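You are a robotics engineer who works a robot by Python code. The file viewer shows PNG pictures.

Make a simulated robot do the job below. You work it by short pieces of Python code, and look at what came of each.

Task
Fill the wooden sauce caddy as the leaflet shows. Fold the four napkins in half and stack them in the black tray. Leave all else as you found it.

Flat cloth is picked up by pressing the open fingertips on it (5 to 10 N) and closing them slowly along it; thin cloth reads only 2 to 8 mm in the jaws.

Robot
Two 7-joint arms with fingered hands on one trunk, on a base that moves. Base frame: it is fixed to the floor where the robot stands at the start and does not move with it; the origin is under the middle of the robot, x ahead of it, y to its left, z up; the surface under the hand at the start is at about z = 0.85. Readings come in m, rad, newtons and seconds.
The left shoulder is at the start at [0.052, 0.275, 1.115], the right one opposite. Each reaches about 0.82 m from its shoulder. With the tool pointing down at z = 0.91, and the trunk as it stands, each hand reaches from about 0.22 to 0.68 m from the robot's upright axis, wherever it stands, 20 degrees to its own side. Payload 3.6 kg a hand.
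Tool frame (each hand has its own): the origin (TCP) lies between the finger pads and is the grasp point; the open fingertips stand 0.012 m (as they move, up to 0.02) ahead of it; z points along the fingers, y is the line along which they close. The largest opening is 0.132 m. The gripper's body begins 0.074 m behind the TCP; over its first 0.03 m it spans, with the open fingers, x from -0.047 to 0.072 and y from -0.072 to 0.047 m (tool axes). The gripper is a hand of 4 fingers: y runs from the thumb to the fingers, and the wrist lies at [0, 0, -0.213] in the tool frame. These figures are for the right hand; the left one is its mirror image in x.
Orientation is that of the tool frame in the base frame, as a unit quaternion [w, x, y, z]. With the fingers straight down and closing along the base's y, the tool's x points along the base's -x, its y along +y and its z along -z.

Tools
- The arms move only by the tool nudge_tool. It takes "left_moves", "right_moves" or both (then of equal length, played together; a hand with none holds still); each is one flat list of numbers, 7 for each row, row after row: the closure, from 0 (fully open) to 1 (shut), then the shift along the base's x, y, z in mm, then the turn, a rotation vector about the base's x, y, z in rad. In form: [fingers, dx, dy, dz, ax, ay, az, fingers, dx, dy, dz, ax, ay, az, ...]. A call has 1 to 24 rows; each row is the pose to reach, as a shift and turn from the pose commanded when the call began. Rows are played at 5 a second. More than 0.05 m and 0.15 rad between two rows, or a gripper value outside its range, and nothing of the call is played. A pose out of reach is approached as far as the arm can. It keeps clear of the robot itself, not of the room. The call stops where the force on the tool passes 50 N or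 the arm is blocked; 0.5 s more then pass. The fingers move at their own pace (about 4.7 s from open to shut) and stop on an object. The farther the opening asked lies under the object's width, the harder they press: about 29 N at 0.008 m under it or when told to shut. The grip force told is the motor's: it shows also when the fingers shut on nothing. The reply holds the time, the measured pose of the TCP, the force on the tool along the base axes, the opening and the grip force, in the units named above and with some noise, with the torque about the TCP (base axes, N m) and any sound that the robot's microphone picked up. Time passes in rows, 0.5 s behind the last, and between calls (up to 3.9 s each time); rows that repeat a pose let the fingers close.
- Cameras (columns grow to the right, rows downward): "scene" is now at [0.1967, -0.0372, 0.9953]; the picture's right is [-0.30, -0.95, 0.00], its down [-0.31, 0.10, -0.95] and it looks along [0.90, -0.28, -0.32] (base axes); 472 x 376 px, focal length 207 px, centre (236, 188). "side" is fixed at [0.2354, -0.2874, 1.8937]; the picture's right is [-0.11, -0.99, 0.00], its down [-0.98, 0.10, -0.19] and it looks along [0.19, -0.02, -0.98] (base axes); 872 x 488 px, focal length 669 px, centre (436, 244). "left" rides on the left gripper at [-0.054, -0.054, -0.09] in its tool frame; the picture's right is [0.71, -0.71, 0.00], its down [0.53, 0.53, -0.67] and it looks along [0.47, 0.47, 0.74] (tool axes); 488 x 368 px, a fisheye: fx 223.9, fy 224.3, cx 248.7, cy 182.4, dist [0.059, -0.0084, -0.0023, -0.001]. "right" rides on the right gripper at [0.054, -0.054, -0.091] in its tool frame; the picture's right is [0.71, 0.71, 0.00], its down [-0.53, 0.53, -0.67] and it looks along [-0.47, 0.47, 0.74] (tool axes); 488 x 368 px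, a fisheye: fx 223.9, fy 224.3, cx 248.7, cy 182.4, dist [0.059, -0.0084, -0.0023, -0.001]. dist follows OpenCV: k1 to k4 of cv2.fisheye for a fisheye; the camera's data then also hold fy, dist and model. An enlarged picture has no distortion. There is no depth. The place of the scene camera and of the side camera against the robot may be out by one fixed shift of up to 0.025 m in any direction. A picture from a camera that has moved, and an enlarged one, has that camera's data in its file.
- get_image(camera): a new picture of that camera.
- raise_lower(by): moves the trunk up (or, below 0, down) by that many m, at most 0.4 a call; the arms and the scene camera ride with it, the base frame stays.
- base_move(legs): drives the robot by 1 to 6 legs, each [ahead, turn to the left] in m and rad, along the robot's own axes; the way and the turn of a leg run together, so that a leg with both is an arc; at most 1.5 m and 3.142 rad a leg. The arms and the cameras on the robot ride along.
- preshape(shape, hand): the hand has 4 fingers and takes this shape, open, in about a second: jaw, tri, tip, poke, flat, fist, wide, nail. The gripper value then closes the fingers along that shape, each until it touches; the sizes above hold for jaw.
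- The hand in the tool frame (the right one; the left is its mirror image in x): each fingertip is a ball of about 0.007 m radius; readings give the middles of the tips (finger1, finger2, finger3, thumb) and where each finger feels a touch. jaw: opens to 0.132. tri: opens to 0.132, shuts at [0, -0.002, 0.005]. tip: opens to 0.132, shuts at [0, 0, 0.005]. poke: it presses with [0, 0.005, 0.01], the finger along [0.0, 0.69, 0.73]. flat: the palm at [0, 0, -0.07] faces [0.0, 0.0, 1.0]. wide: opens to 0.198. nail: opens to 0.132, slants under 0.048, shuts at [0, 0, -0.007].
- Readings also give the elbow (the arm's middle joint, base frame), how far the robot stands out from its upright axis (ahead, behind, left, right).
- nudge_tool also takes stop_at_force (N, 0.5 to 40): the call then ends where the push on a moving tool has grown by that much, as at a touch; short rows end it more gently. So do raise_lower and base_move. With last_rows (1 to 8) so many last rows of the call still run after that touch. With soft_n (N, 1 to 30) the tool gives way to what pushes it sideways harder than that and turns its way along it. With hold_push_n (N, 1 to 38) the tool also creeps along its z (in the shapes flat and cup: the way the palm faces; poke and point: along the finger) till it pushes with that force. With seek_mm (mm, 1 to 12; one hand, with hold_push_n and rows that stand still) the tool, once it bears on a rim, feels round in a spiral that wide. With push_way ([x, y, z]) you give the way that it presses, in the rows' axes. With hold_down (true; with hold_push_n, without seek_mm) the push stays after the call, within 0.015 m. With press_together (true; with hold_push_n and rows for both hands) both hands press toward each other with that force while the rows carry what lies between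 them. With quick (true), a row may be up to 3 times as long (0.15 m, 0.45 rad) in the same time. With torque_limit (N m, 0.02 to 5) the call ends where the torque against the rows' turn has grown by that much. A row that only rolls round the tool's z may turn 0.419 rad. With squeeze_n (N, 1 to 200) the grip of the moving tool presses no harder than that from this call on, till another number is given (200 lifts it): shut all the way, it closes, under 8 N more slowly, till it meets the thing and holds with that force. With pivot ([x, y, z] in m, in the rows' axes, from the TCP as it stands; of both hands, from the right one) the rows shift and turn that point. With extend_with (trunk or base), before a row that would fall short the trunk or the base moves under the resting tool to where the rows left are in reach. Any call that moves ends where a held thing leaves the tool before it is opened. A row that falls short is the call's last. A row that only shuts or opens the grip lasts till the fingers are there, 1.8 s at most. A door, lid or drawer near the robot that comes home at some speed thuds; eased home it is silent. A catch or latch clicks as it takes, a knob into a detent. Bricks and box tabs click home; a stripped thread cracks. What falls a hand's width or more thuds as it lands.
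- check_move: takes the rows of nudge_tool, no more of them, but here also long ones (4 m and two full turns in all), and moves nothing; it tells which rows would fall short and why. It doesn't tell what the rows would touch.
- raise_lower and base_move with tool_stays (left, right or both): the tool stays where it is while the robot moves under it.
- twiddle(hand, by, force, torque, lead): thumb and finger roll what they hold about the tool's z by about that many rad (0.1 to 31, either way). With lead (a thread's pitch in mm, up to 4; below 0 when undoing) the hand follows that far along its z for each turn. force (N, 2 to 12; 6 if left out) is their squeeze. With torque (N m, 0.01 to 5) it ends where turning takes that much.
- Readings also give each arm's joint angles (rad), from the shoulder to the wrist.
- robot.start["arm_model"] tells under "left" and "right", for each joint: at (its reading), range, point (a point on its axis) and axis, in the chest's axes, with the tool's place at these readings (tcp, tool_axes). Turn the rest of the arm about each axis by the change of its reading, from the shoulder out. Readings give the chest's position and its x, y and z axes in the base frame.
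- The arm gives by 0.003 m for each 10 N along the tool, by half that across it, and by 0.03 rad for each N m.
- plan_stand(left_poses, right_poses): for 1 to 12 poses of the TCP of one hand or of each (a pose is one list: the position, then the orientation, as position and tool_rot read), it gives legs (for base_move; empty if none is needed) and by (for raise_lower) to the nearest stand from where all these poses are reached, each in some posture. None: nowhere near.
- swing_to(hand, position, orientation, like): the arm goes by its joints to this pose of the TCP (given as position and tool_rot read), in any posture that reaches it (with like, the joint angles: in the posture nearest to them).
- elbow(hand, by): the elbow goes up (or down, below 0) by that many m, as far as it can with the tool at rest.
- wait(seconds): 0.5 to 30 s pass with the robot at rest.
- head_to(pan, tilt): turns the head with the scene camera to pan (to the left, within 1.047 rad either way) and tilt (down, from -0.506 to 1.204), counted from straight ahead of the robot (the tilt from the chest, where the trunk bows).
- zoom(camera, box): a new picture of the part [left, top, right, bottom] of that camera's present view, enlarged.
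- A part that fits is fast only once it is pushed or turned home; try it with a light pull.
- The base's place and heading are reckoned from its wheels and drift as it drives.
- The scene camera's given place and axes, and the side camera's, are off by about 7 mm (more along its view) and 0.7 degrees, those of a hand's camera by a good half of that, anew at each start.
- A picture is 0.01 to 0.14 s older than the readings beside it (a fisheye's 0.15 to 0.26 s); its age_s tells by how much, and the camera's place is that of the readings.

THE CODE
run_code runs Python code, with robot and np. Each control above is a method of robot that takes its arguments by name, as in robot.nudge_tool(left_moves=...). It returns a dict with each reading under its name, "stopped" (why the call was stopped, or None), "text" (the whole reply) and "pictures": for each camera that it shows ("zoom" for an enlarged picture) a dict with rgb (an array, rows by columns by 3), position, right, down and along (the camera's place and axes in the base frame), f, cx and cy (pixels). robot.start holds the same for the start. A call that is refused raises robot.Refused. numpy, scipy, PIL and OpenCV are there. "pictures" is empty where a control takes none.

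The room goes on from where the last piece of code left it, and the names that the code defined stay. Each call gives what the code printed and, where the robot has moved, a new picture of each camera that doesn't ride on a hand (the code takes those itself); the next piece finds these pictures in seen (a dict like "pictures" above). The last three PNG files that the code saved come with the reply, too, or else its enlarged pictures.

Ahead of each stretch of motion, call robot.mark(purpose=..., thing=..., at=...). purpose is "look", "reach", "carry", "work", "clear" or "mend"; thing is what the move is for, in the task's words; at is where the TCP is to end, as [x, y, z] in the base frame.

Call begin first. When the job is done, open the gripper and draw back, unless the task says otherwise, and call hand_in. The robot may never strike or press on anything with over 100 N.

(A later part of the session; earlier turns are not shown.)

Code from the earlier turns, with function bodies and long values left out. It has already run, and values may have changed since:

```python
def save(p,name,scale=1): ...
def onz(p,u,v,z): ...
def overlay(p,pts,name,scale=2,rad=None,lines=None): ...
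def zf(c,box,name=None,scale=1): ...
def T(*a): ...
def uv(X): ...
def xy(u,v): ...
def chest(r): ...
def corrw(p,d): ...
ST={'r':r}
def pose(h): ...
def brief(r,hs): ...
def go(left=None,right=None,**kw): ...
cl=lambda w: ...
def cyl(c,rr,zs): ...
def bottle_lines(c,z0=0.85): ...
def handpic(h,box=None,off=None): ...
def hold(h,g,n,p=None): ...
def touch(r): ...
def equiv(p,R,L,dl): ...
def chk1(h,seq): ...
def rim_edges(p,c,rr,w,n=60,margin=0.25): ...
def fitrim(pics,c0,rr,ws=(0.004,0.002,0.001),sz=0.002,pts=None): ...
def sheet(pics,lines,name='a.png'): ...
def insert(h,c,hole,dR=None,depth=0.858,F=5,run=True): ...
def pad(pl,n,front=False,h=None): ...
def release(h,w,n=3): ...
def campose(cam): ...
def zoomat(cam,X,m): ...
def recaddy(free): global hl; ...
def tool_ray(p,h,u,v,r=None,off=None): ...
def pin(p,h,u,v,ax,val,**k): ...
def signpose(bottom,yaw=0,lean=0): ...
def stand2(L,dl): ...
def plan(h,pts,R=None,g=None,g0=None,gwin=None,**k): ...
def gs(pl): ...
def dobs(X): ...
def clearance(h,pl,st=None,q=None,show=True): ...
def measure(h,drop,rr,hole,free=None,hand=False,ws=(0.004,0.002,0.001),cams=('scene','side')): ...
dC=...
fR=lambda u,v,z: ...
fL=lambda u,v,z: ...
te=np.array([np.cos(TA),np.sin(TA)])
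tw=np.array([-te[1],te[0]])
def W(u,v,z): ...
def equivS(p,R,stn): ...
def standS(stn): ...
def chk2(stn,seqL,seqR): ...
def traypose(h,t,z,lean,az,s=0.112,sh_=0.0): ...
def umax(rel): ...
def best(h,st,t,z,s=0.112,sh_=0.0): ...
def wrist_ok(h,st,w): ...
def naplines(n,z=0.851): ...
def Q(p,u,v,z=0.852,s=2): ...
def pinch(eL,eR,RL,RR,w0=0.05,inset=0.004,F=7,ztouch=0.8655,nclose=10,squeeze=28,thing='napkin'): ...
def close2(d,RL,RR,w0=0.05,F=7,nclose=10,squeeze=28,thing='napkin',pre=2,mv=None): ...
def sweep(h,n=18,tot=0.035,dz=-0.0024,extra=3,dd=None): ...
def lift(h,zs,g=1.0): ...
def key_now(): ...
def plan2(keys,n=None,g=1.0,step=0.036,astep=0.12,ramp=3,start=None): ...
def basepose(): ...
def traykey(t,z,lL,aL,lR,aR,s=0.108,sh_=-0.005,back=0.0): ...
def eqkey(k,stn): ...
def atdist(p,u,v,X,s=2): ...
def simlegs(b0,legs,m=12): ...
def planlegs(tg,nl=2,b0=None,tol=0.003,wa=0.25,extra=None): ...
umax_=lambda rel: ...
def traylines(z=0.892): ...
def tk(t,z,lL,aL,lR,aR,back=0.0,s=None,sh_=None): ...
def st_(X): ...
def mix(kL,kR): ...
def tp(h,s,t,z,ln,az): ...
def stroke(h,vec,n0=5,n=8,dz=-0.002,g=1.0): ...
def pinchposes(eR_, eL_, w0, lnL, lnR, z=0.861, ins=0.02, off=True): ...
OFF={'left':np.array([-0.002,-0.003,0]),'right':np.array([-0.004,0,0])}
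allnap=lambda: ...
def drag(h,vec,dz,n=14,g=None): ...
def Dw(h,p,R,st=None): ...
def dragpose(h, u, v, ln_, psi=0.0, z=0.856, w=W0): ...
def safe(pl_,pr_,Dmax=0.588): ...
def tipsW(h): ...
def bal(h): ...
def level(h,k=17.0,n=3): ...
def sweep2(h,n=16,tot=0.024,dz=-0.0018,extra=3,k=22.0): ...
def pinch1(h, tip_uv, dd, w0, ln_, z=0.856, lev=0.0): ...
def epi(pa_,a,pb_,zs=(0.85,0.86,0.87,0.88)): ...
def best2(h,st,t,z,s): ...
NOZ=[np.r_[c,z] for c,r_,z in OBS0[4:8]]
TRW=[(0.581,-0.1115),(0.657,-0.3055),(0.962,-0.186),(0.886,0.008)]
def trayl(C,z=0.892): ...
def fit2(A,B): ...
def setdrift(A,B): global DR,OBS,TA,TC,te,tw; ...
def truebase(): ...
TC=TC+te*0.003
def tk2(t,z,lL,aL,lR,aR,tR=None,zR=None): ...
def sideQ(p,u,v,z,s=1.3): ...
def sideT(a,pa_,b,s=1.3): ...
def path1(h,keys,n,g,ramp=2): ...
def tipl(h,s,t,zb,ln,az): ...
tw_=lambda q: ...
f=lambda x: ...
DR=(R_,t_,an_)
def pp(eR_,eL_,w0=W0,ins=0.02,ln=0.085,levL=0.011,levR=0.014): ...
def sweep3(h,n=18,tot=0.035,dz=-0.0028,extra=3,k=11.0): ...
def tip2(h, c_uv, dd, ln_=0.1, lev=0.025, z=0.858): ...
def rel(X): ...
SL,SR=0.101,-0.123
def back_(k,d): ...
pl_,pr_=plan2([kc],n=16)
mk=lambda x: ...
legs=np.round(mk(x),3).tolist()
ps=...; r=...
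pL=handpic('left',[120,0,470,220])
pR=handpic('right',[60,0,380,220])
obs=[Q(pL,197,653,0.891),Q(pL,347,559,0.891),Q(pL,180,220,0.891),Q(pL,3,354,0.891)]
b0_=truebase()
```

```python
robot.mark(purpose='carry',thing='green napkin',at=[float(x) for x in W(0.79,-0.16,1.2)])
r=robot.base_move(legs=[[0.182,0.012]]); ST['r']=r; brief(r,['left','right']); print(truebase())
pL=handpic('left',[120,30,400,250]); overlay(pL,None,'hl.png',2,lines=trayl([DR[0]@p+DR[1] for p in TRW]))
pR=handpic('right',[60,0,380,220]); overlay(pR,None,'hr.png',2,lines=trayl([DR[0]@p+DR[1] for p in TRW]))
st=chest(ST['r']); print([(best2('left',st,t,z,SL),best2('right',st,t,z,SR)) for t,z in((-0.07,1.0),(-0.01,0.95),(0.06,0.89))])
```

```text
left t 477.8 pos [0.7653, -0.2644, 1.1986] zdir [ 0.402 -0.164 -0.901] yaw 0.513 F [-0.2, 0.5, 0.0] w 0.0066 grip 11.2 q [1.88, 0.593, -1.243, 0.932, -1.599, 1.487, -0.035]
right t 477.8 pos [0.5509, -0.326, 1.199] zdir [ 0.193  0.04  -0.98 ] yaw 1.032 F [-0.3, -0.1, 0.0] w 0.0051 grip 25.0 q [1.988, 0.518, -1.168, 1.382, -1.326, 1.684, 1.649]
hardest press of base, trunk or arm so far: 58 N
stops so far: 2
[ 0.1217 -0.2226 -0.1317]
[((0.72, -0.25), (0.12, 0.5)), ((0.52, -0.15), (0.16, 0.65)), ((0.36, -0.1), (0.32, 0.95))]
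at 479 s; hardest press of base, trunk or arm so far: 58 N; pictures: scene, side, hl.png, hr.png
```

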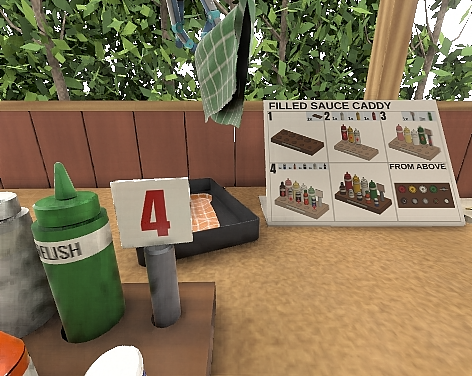

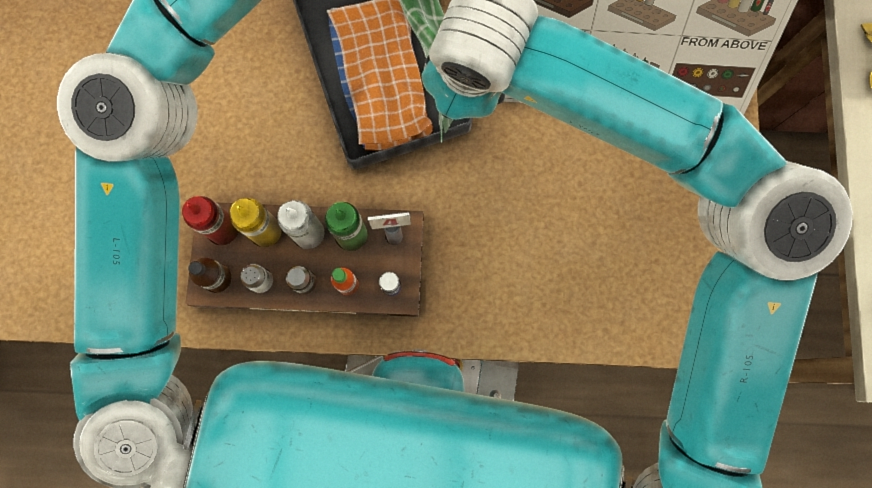

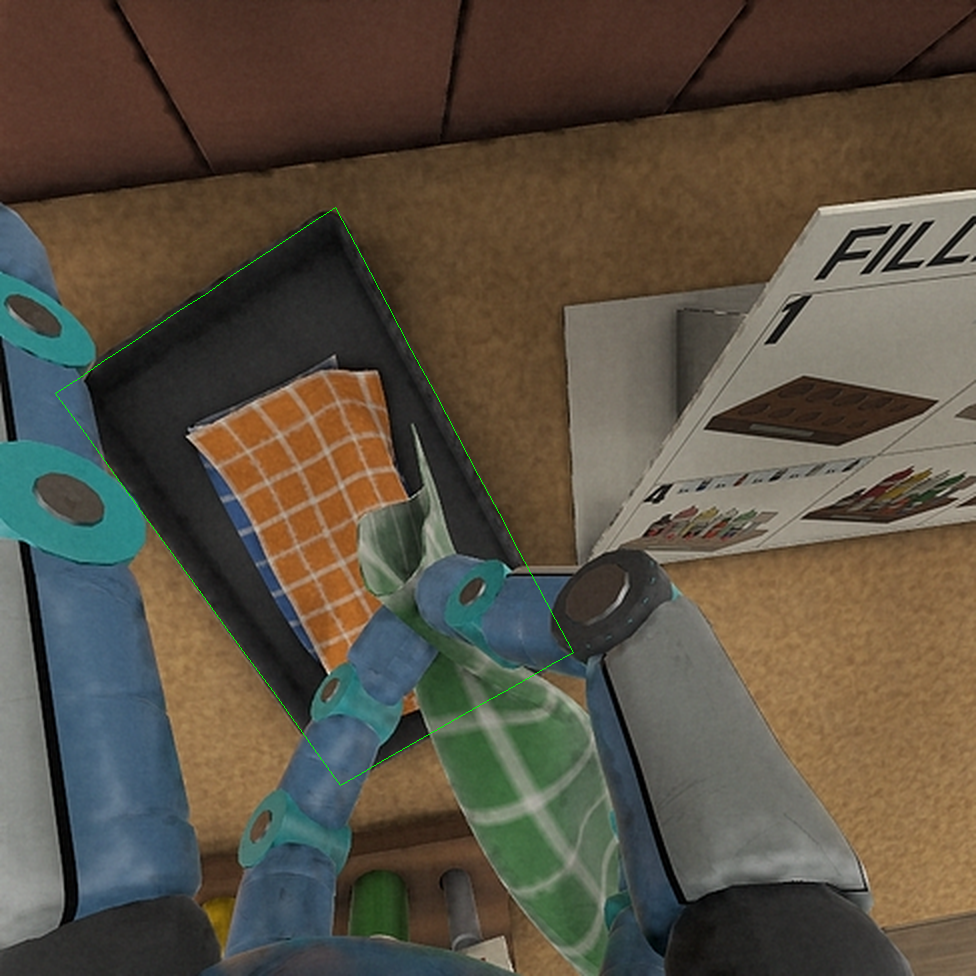

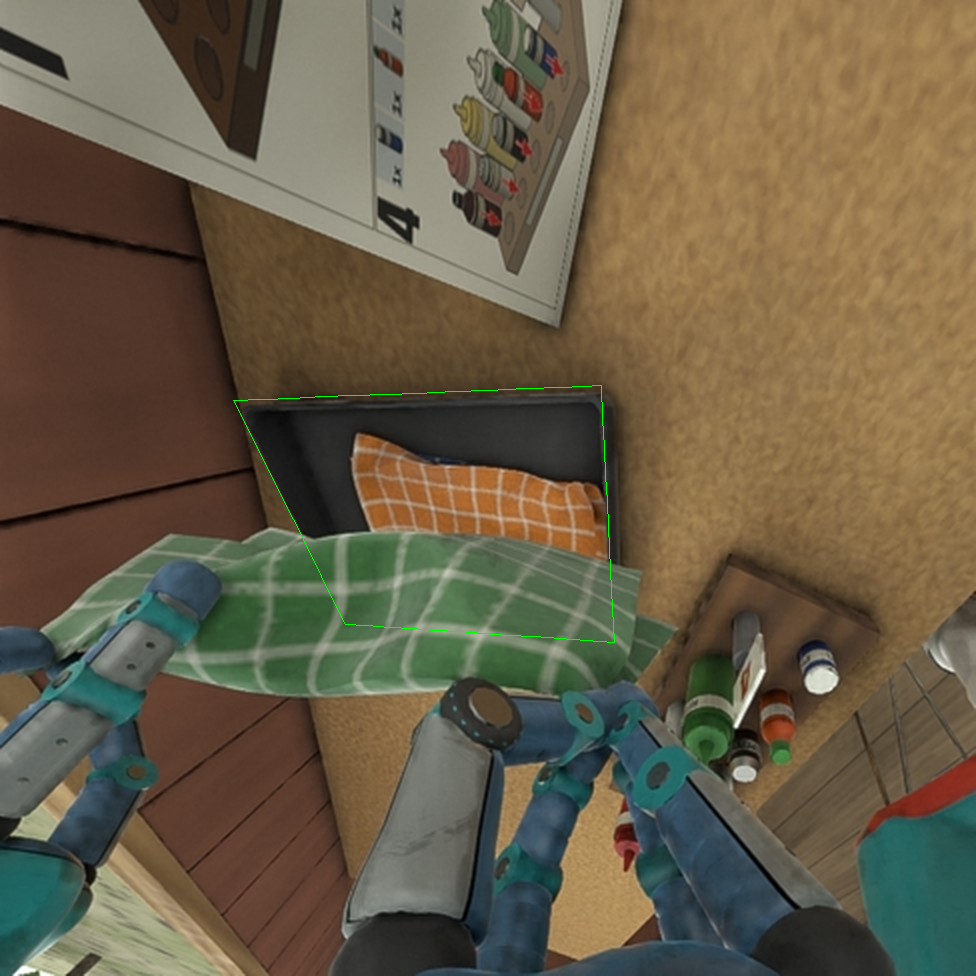

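```python
TC=TC+tw*0.003-te*0.001
TW3=np.r_[W(*(TC+tw),0)-W(*TC,0)]; TE3=np.r_[W(*(TC+te),0)-W(*TC,0)]
print([st_(pose(h)[0]+OFF[h]) for h in('left','right')])
SL,SR=0.103,-0.121
pl_,pr_=plan2([tk2(-0.05,1.11,0.7,-0.25,0.2,0.5),tk2(-0.055,1.03,0.7,-0.25,0.16,0.5)],n=12)
ok=safe(pl_,pr_); clearance('right',pr_[-6:]); 
if ok and clearance('right',pr_,show=False)[1].min()>0.015 and clearance('left',pl_,show=False)[1].min()>0.02:
    robot.mark(purpose='carry',thing='green napkin',at=[float(x) for x in pl_[-1][1]])
    r=go(pl_,pr_)
    pL=handpic('left',[120,30,400,250]); overlay(pL,None,'hl.png',2,lines=trayl([DR[0]@p+DR[1] for p in TRW]))
    pR=handpic('right',[30,20,350,250]); overlay(pR,None,'hr.png',2,lines=trayl([DR[0]@p+DR[1] for p in TRW]))
    ps=corrw(zf('scene',[130,110,290,270]),dC); save(ps,'sc.png',2)
```

```text
[array([-0.012 , -0.0464]), array([-0.2361, -0.041 ])]
left Dmax 0.578 q2min 0.54 clear [0.26  0.307 0.4   0.116] g 1.0 1.0
right Dmax 0.58 q2min 0.16 clear [0.166 0.149 0.245 0.207] g 1.0 1.0
every row is in reach
[ 0.662 -0.302  1.122] [0.212 0.188 0.287 0.264] 0.0002 [ 1.91  0.19 -1.25  0.75 -1.45  1.56  1.25] [ 0.4  -0.49  1.27]
[ 0.664 -0.302  1.097] [0.198 0.175 0.274 0.249] 0.0 [ 1.87  0.19 -1.27  0.77 -1.47  1.52  1.26] [ 0.4  -0.49  1.26]
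[ 0.665 -0.303  1.072] [0.184 0.163 0.262 0.233] 0.0 [ 1.83  0.18 -1.29  0.79 -1.48  1.5   1.27] [ 0.4  -0.5   1.25]
[ 0.665 -0.304  1.051] [0.174 0.155 0.253 0.22 ] 0.0 [ 1.8   0.17 -1.3   0.8  -1.49  1.48  1.27] [ 0.4  -0.5   1.24]
[ 0.665 -0.306  1.037] [0.168 0.151 0.248 0.211] 0.0002 [ 1.78  0.16 -1.31  0.8  -1.5   1.46  1.27] [ 0.41 -0.5   1.23]
[ 0.665 -0.307  1.03 ] [0.166 0.149 0.245 0.207] 0.0001 [ 1.76  0.16 -1.32  0.8  -1.5   1.46  1.26] [ 0.41 -0.5   1.23]
left t 482.2 pos [0.876, -0.24, 1.0301] zdir [ 0.593 -0.249 -0.766] yaw 0.457 F [-0.7, -0.3, 0.1] w 0.0066 grip 11.7 q [1.555, 0.548, -1.325, 0.824, -1.829, 0.922, -0.077]
right t 482.2 pos [0.6637, -0.307, 1.0309] zdir [ 0.151  0.062 -0.987] yaw 1.068 F [-0.1, 0.2, -0.1] w 0.0051 grip 24.6 q [1.77, 0.175, -1.328, 0.819, -1.487, 1.449, 1.274]
left joints allow a turn about the tool's z of: [2.967, -3.142]
right joints allow a turn about the tool's z of: [1.745, -4.189]
hardest press of base, trunk or arm so far: 58 N
stops so far: 2
at 482 s; hardest press of base, trunk or arm so far: 58 N; pictures: scene, side, hl.png, hr.png, sc.png
```

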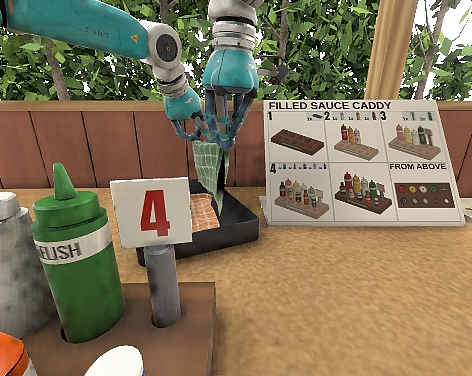

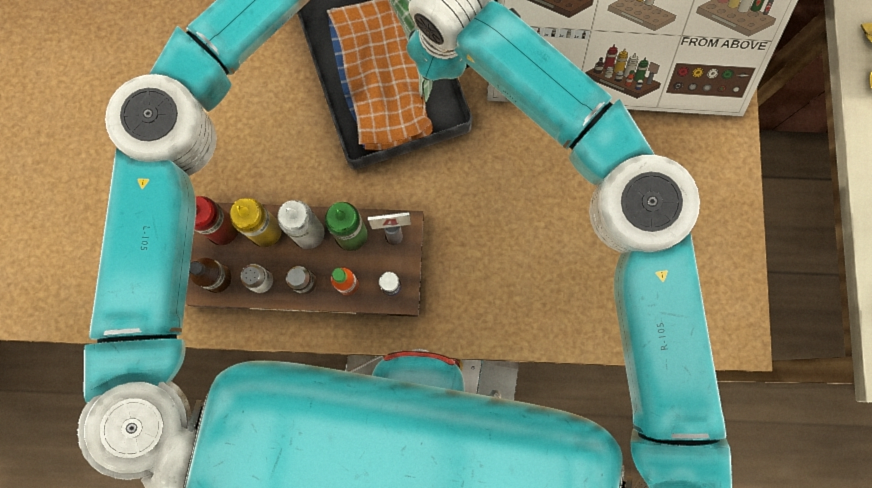

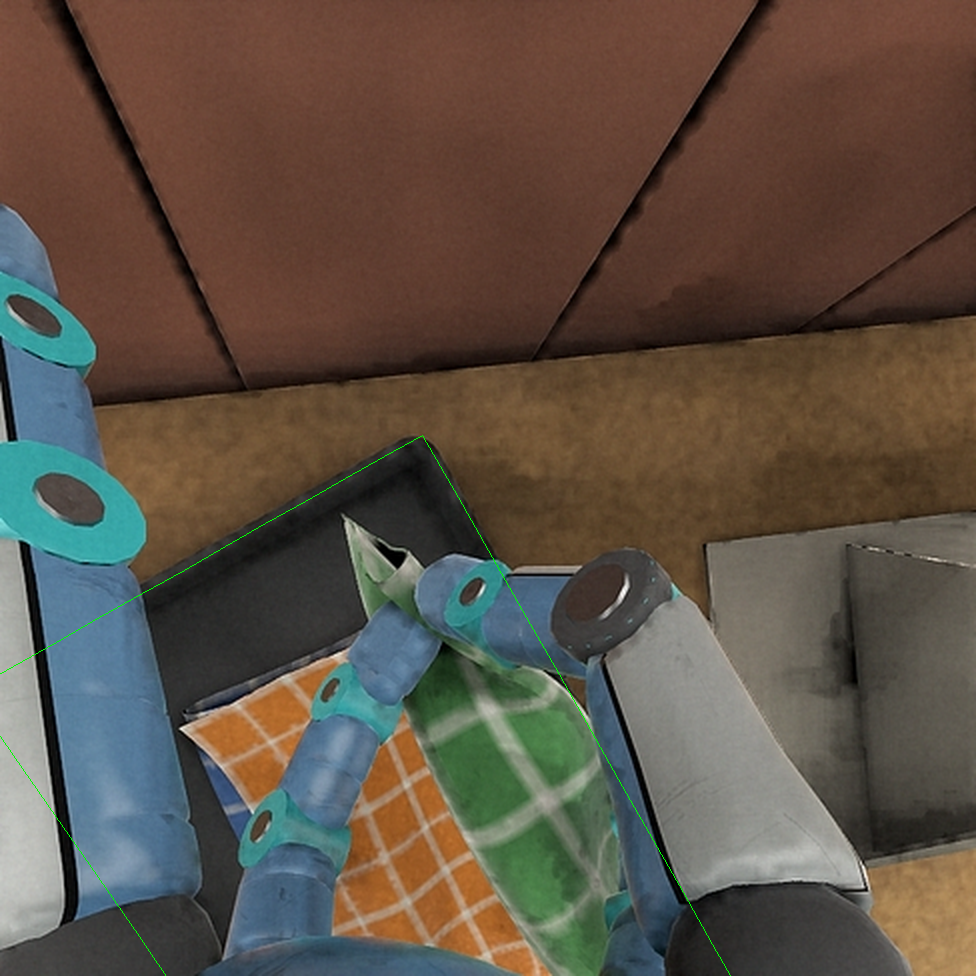

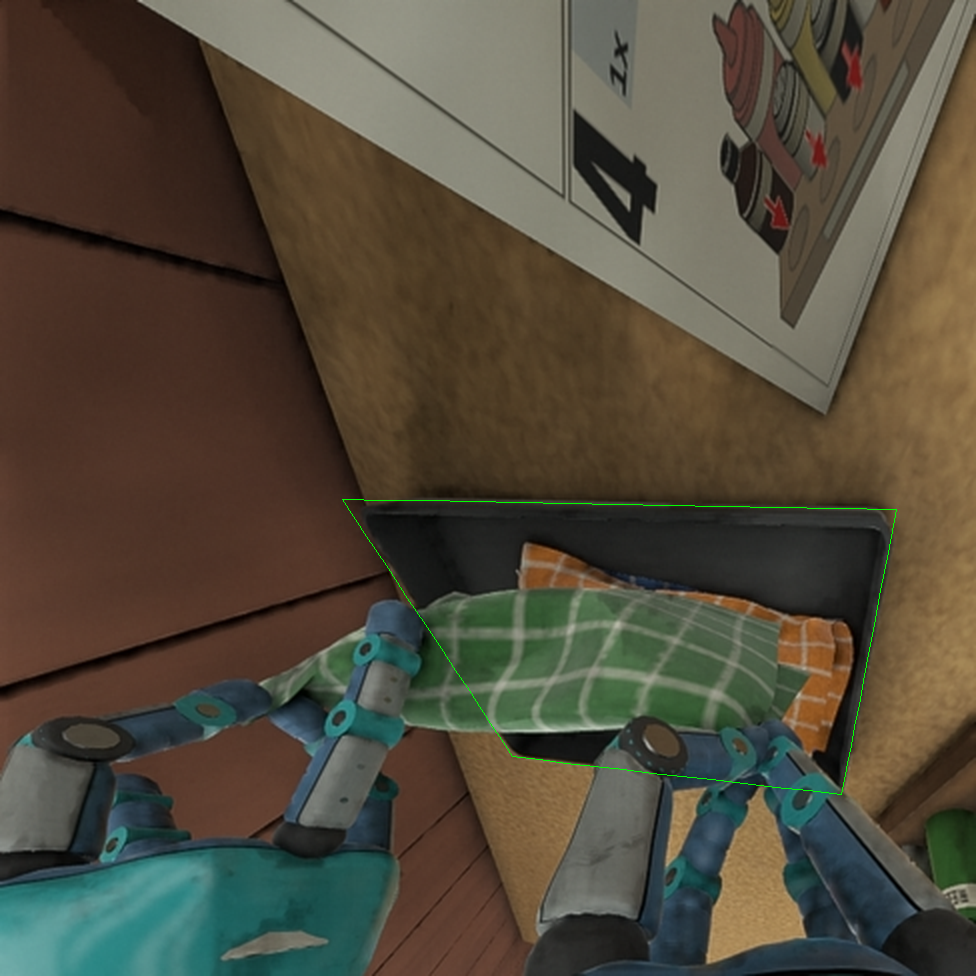

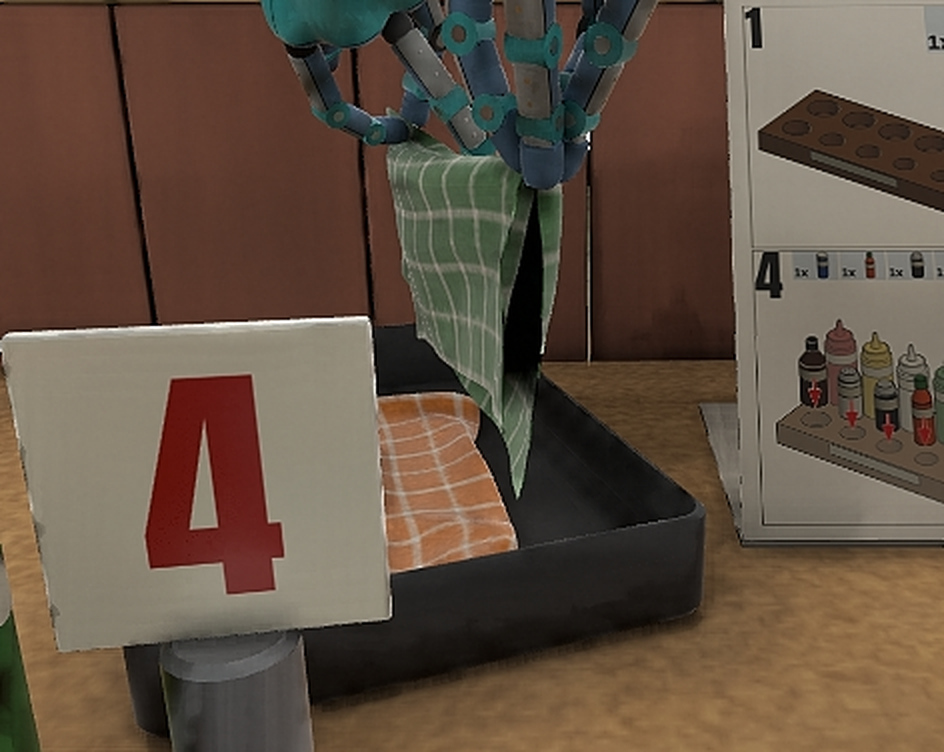

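```python
for nm,A in(('R short',((ps,2,498,430),(pR,2,808,675))),('R long',((ps,2,517,502),(pR,2,779,624))),('L long',((ps,2,417,337),(pL,2,343,514))),('L long2',((pR,2,458,592),(pL,2,343,514)))):
    X,e=T(*A); print(nm,st_(X),X[2].round(3),e)
print('orange',st_(onz(pL,181/2,729/2,0.86)),st_(onz(pR,526/2,543/2,0.862)),st_(onz(pR,851/2,622/2,0.868)))
print([ (st_(t),t[2].round(3)) for t in tipsW('left')])
```

```text
R short [-0.1262 -0.0297] 0.923 [0.9 0.9]
R long [-0.103  -0.0432] 0.881 [0.2 0.2]
L long [ 0.1539 -0.0613] 0.886 [0. 0.]
L long2 [ 0.1537 -0.0548] 0.866 [8.8 8.8]
orange [0.1105 0.0524] [ 0.0764 -0.0808] [-0.1499 -0.042 ]
[(array([ 0.1725, -0.0244]), np.float64(1.058)), (array([ 0.1016, -0.0481]), np.float64(1.023)), (array([ 0.0385, -0.0844]), np.float64(1.0)), (array([ 0.1037, -0.0587]), np.float64(1.03))]
at 482 s; hardest press of base, trunk or arm so far: 58 N; pictures: none, as the robot has not moved
```

```python
def drim(X):
    s,t=st_(X); ds=abs(s)-0.160; dt=abs(t)-0.101
    d=np.hypot(max(ds,0),max(dt,0)) if max(ds,dt)>0 else -max(ds,dt)
    return np.hypot(max(d-0.004,0),max(X[2]-0.89,0))
def fingerpts(h,p,R,tips=None):
    out=[]
    for t in np.array(tips if tips is not None else ST['r'][h+'_fingertips']):
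        k=len(out)//7; sx=1 if h=='right' else -1; d=np.array([[sx,0,0],[0,1,0],[-sx,0,0],[0,-1,0]][k],float)
        r_=t@d; mid=d*max(0.042,0.5*r_+0.027)+[0,0,-0.03]; kn=d*0.036+[0,0,-0.074]
        out+=[p+OFF[h]+R.apply(x) for x in(t,(2*t+mid)/3,(t+2*mid)/3,mid,(2*mid+kn)/3,(mid+2*kn)/3,kn)]
    return out
def rimclear(h,pl,tips=None): return np.round([min(drim(x) for x in fingerpts(h,p,R,tips))-0.009 for _,p,R in pl],3)
def tk3(L,R_): return tp('left',*L)+tp('right',*R_)
keys=[tk3((0.093,-0.068,1.006,0.73,-0.25),(-0.131,-0.083,1.004,0.12,0.5)),
      tk3((0.094,-0.052,0.976,0.68,-0.23),(-0.130,-0.060,0.974,0.13,0.5)),
      tk3((0.097,-0.008,0.945,0.54,-0.17),(-0.127,-0.012,0.945,0.17,0.65)),
      tk3((0.099,0.034,0.915,0.43,-0.12),(-0.124,0.036,0.912,0.26,0.85)),
      tk3((0.100,0.060,0.901,0.38,-0.1),(-0.122,0.068,0.889,0.34,0.95))]
pl_,pr_=plan2(keys,n=20,ramp=3)
print(safe(pl_,pr_)); print(rimclear('left',pl_)[-8:],rimclear('right',pr_)[-8:])
_,p,R=pl_[-1]; print([(st_(x),x[2].round(3)) for x in fingerpts('left',p,R)[::7]])
```

```text
left Dmax 0.577 q2min 0.51 clear [0.225 0.277 0.364 0.069] g 1.0 1.0
right Dmax 0.574 q2min -0.04 clear [0.067 0.073 0.146 0.06 ] g 1.0 1.0
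every row is in reach
True
[0.058 0.051 0.041 0.032 0.024 0.017 0.013 0.012] [0.034 0.029 0.025 0.02  0.014 0.008 0.004 0.003]
[(array([0.1758, 0.0861]), np.float64(0.92)), (array([0.0991, 0.0679]), np.float64(0.896)), (array([0.0323, 0.0352]), np.float64(0.878)), (array([0.1025, 0.0562]), np.float64(0.899))]
at 482 s; hardest press of base, trunk or arm so far: 58 N; pictures: scene, side
```

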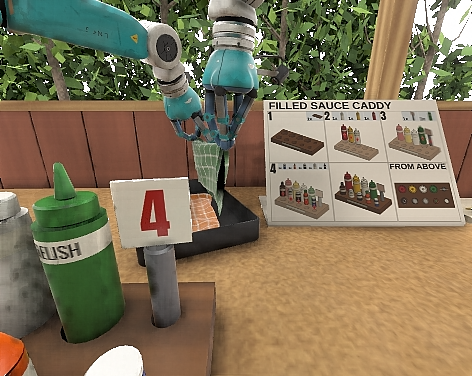

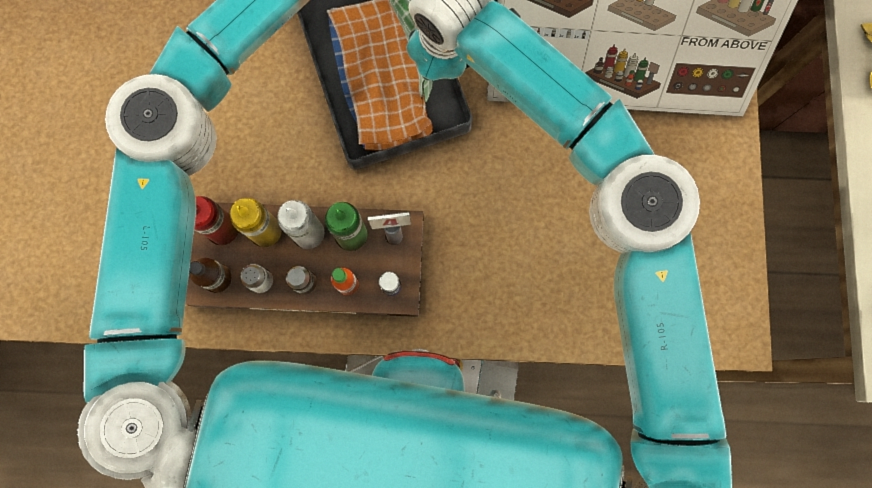

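```python
keys[3]=tk3((0.099,0.034,0.915,0.43,-0.12),(-0.124,0.036,0.912,0.31,1.05))
keys[4]=tk3((0.101,0.060,0.902,0.38,-0.1),(-0.121,0.067,0.889,0.42,1.25))
keys[2]=tk3((0.097,-0.008,0.945,0.54,-0.17),(-0.127,-0.012,0.945,0.19,0.75))
pl_,pr_=plan2(keys,n=20,ramp=3)
ok=safe(pl_,pr_); rc=rimclear('right',pr_); print(rc[-6:]); q,_=clearance('right',pr_,show=False); print(q.round(2))
if ok and rc.min()>0.002 and q[1]>-0.005:
    robot.mark(purpose='work',thing='green napkin',at=[float(x) for x in pl_[-1][1]])
    r=go(pl_,pr_)
    pL=handpic('left',[150,30,450,280]); save(pL,'hl.png',2)
    pR=handpic('right',[30,0,350,250]); save(pR,'hr.png',2)
    pz=zf('side',[290,0,480,180]); save(pz,'sd.png',1.3)
```

```text
left Dmax 0.577 q2min 0.51 clear [0.226 0.278 0.365 0.069] g 1.0 1.0
right Dmax 0.574 q2min 0.01 clear [0.081 0.078 0.155 0.069] g 1.0 1.0
every row is in reach
[0.025 0.02  0.012 0.006 0.003 0.   ]
[ 1.49  0.01 -1.35  0.89 -1.6   1.01  1.4 ]
at 482 s; hardest press of base, trunk or arm so far: 58 N; pictures: scene, side
```

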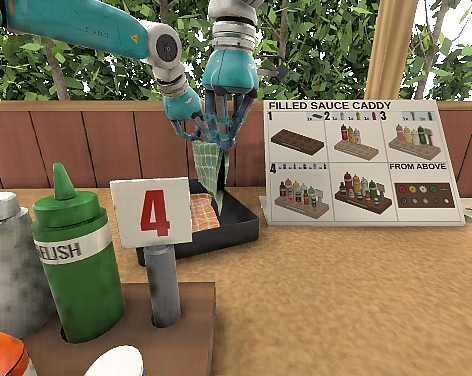

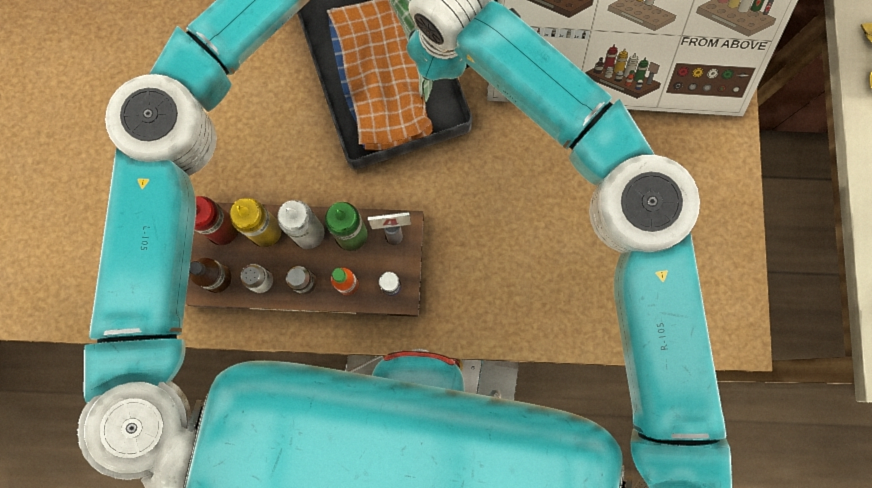

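```python
keys[3]=tk3((0.101,0.034,0.915,0.44,-0.12),(-0.122,0.036,0.913,0.32,1.05))
keys[4]=tk3((0.105,0.060,0.902,0.40,-0.1),(-0.117,0.067,0.892,0.44,1.25))
pl_,pr_=plan2(keys,n=20,ramp=3)
ok=safe(pl_,pr_); rc=rimclear('right',pr_); print(rc[-6:],rimclear('left',pl_)[-3:]); q,_=clearance('right',pr_,show=False); print(q.round(2))
if ok and rc.min()>0.002 and q[1]>-0.005:
    robot.mark(purpose='work',thing='green napkin',at=[float(x) for x in pl_[-1][1]])
    r=go(pl_,pr_)
    pL=handpic('left',[150,30,450,280]); save(pL,'hl.png',2)
    pR=handpic('right',[30,0,350,250]); save(pR,'hr.png',2)
    pz=zf('side',[290,0,480,180]); save(pz,'sd.png',1.3)
```

```text
left Dmax 0.577 q2min 0.51 clear [0.226 0.281 0.366 0.069] g 1.0 1.0
right Dmax 0.574 q2min 0.01 clear [0.084 0.082 0.158 0.072] g 1.0 1.0
every row is in reach
[0.026 0.02  0.014 0.009 0.005 0.003] [0.016 0.013 0.012]
[ 1.49  0.01 -1.35  0.88 -1.6   1.    1.39]
left t 486.5 pos [0.8468, -0.1289, 0.9028] zdir [ 0.384 -0.09  -0.919] yaw 0.548 F [-0.5, -0.1, 0.2] w 0.0066 grip 11.3 q [1.377, 0.644, -1.37, 0.843, -1.738, 1.03, -0.229]
right t 486.5 pos [0.6338, -0.188, 0.8925] zdir [ 0.192  0.373 -0.908] yaw 1.074 F [0.1, -0.2, -0.5] w 0.0051 grip 24.9 q [1.497, 0.016, -1.354, 0.89, -1.597, 0.998, 1.405]
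left joints allow a turn about the tool's z of: [2.618, -3.316]
right joints allow a turn about the tool's z of: [1.571, -4.363]
hardest press of base, trunk or arm so far: 58 N
stops so far: 2
at 487 s; hardest press of base, trunk or arm so far: 58 N; pictures: scene, side, hl.png, hr.png, sd.png
```

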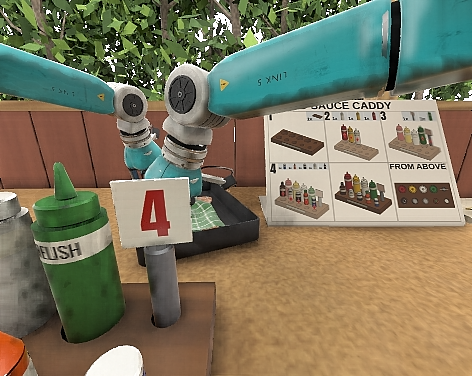

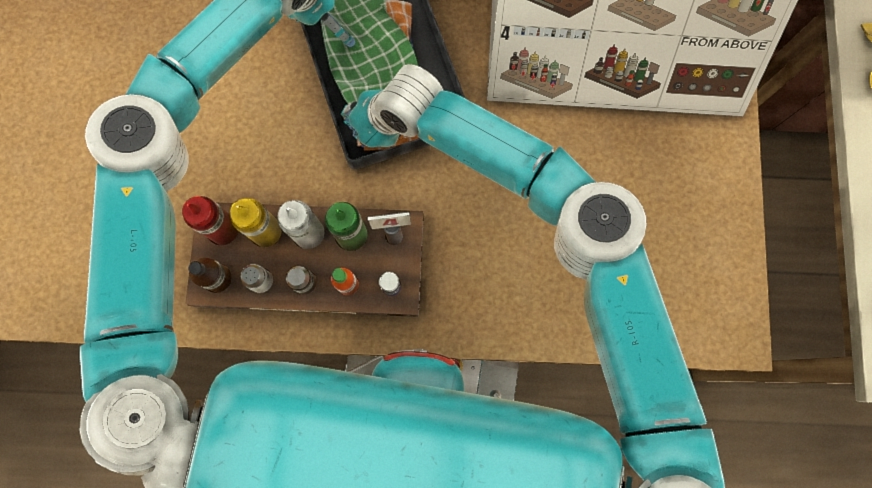

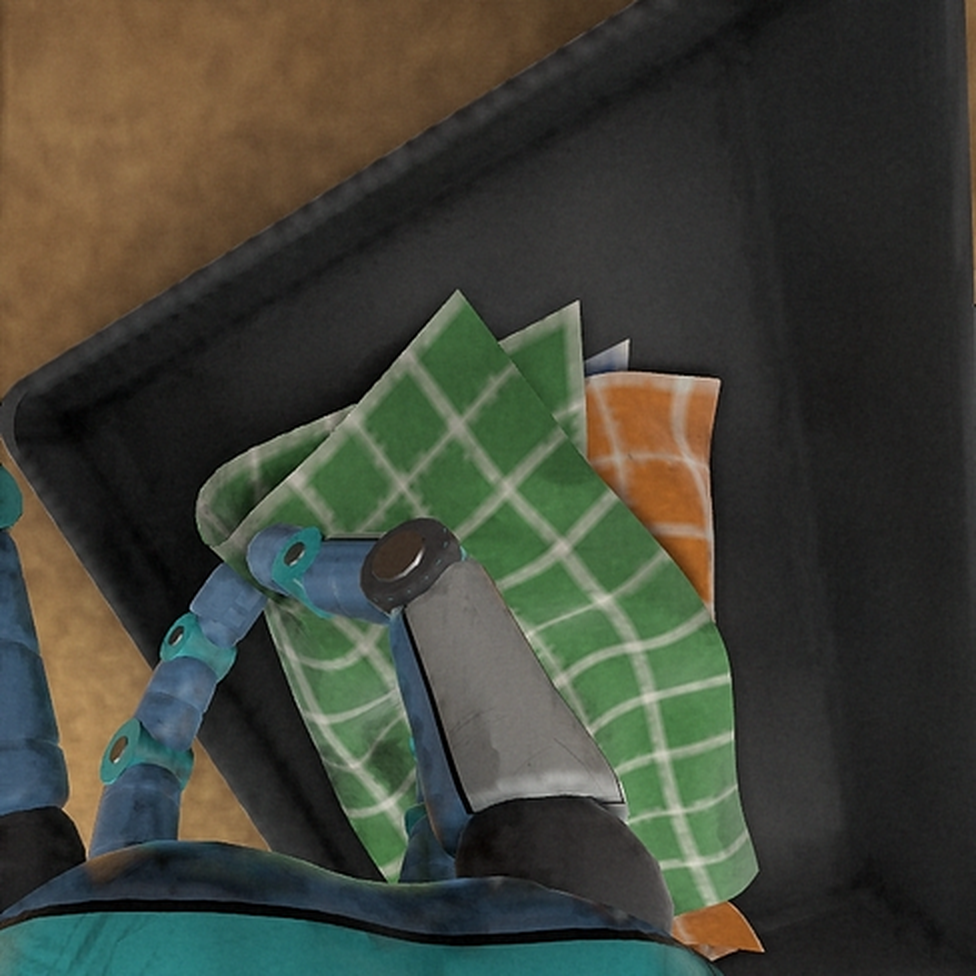

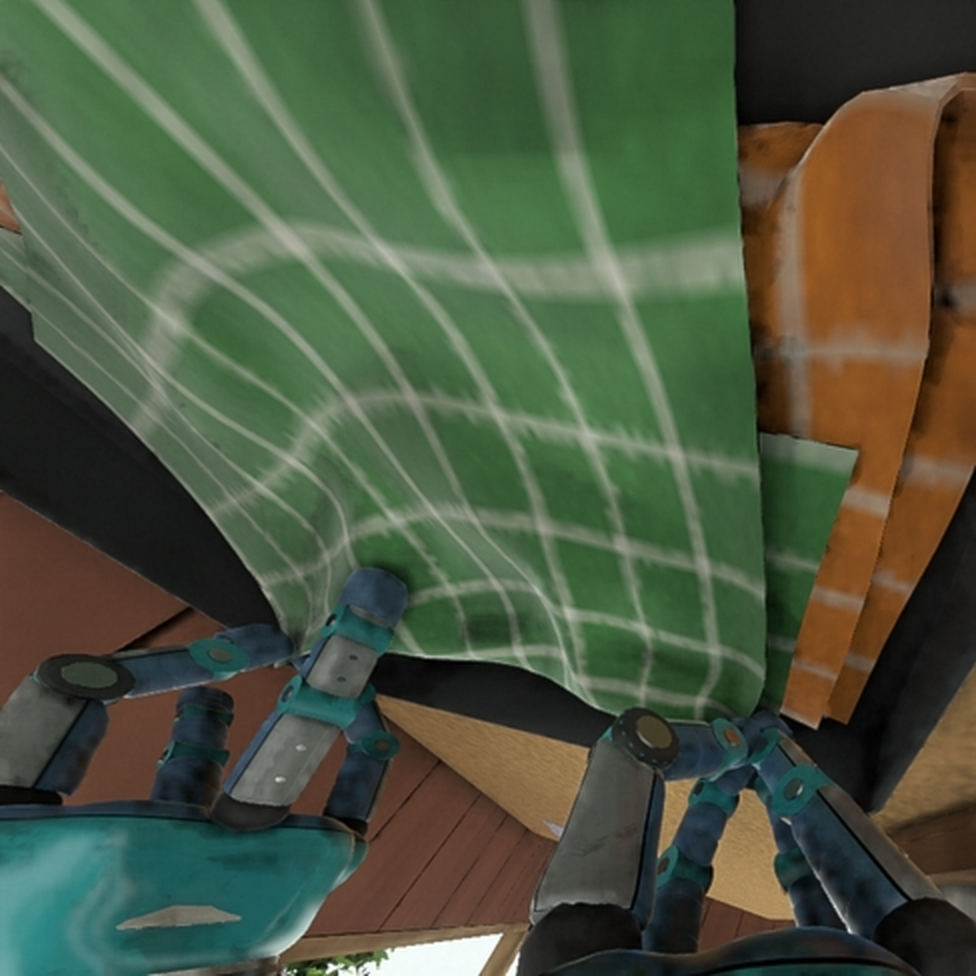

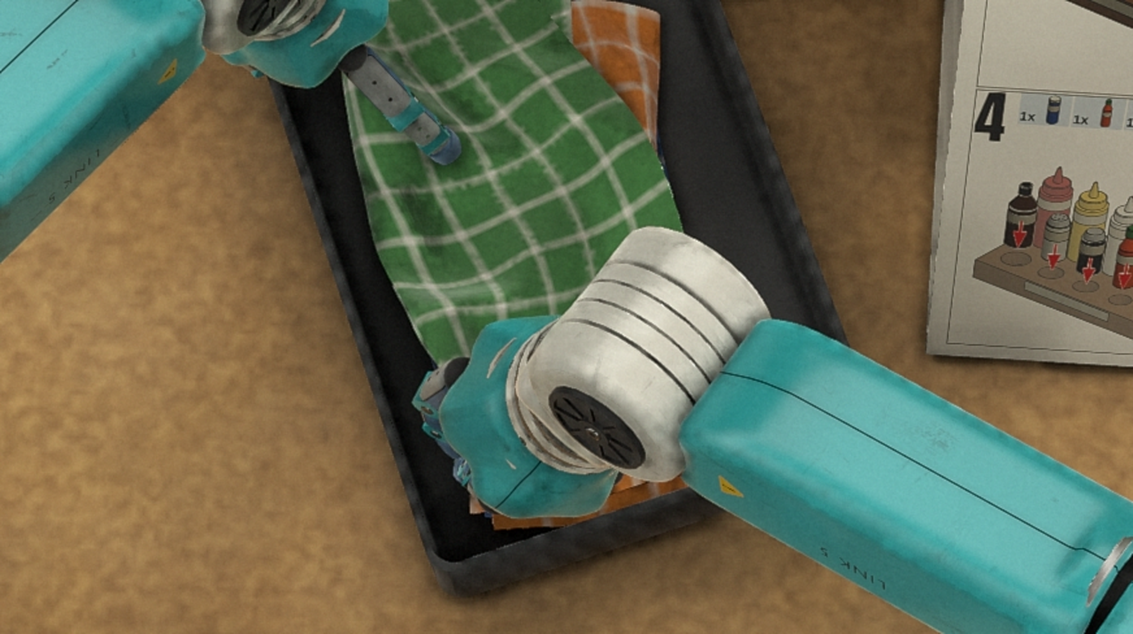

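```python
print('far top',st_(onz(pL,229,145,0.868)),st_(onz(pL,229,145,0.878)),'far bottom',st_(onz(pL,579/2,150,0.86)))
print('near bottom',st_(onz(pR,857/2,225,0.872)),'near top (L cam)',st_(onz(pL,759/2,870/2,0.868)))
for nm,a,b in(('far top',(458,290),(35,343)),('far bottom',(579,300),(0,228))):
    X,e=T((pL,2,*a),(pR,2,*b)); print(nm,st_(X),X[2].round(3),e)
pR2=handpic('right'); save(pR2,'hr.png',2)
ps=corrw(zf('scene',[170,160,270,250]),dC); save(ps,'sc.png',2)
```

```text
far top [ 0.1409 -0.0155] [ 0.1403 -0.0111] far bottom [ 0.1237 -0.0477]
near bottom [-0.132  -0.0084] near top (L cam) [-0.0986 -0.0511]
far top [ 0.1409 -0.0188] 0.851 [4.1 4.1]
far bottom [ 0.1205 -0.0442] 0.845 [11.6 11.6]
at 487 s; hardest press of base, trunk or arm so far: 58 N; pictures: hr.png, sc.png
```

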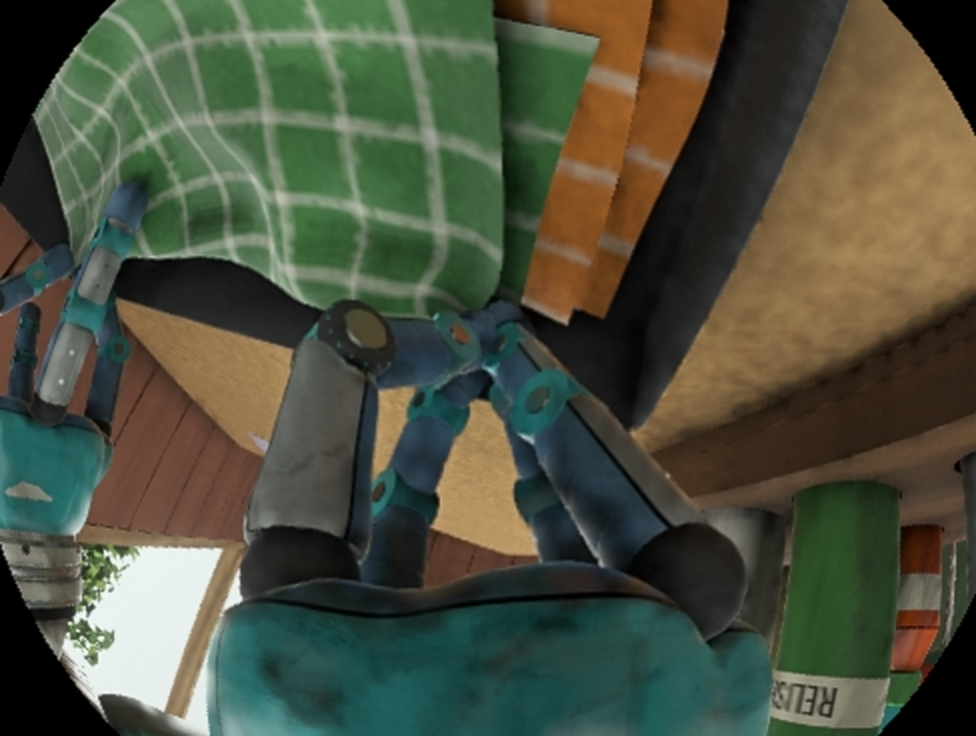

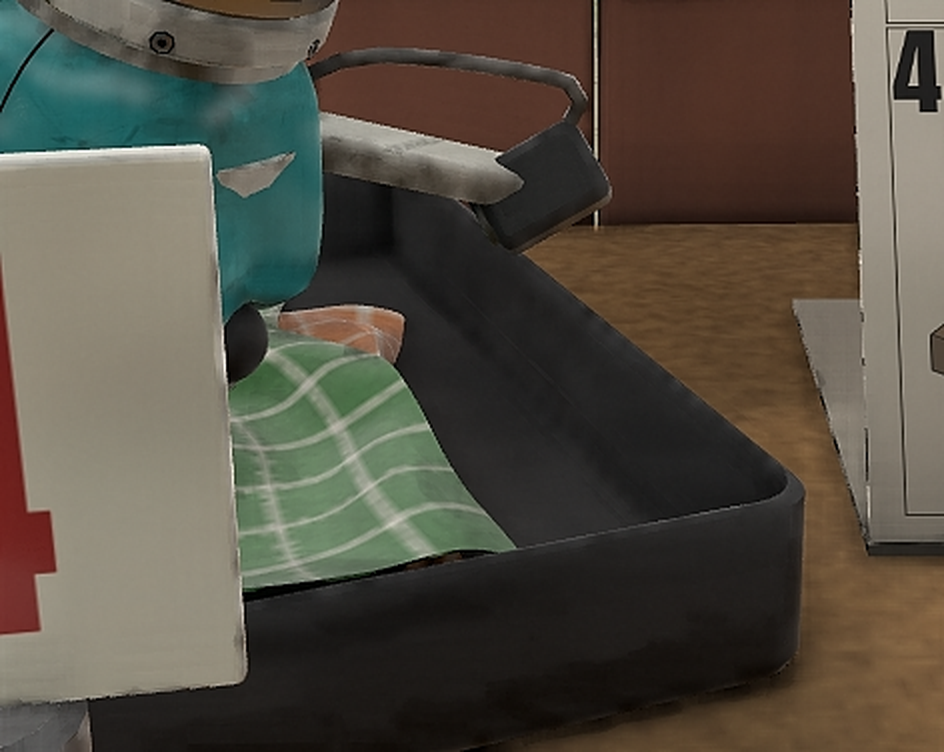

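```python
g_=cl(0.024)
kA=tk3((0.103,0.053,0.903,0.40,-0.1),(-0.112,0.061,0.893,0.44,1.25))
kB=tk3((0.103,0.056,0.925,0.40,-0.1),(-0.113,0.060,0.918,0.42,1.2))
kC=tk3((0.07,0.045,0.975,0.3,-0.1),(-0.15,-0.03,1.0,0.12,0.7))
p1,p2=plan2([kA],n=6,ramp=1,g=g_); q1,q2=plan2([kB,kC],n=9,ramp=2,g=g_,start=kA)
pl_,pr_=p1+q1,p2+q2
op=[[0.019,0,0.006],[0,0.019,0.006],[-0.019,0,0.006],[0,-0.019,0.006]]
print(rimclear('right',pr_,op)[:10],rimclear('left',pl_,[[-0.093,0,-0.007],[0,0.019,0.006],[0.093,0,-0.007],[0,-0.019,0.006]])[:10])
if safe(pl_,pr_):
    robot.mark(purpose='clear',thing='green napkin',at=[float(x) for x in pl_[-1][1]])
    r=go(pl_,pr_)
    pL=handpic('left',[150,30,450,280]); save(pL,'hl.png',2)
    pR=handpic('right',[50,50,310,250]); save(pR,'hr.png',2)
    pz=zf('side',[290,0,480,180]); save(pz,'sd.png',1.3)
```

```text
[0.004 0.004 0.004 0.005 0.005 0.006 0.012 0.023 0.037 0.05 ] [0.007 0.008 0.009 0.01  0.011 0.012 0.016 0.026 0.037 0.049]
left Dmax 0.578 q2min 0.61 clear [0.225 0.261 0.362 0.068] g 0.82 0.82
right Dmax 0.572 q2min 0.01 clear [0.084 0.082 0.158 0.072] g 0.82 0.82
every row is in reach
left t 490.1 pos [0.8181, -0.1528, 0.9755] zdir [ 0.288 -0.072 -0.955] yaw 0.566 F [-0.5, -0.3, 0.1] w 0.0237 grip 0.1 q [1.504, 0.668, -1.342, 0.915, -1.653, 1.258, -0.194]
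right t 490.1 pos [0.6301, -0.2918, 1.0008] zdir [ 0.101  0.068 -0.993] yaw 1.074 F [0.0, 0.2, -0.3] w 0.0238 grip 0.1 q [1.723, 0.202, -1.353, 0.99, -1.48, 1.428, 1.398]
left joints allow a turn about the tool's z of: [2.793, -3.142]
right joints allow a turn about the tool's z of: [1.571, -4.363]
hardest press of base, trunk or arm so far: 58 N
stops so far: 2
at 490 s; hardest press of base, trunk or arm so far: 58 N; pictures: scene, side, hl.png, hr.png, sd.png
```

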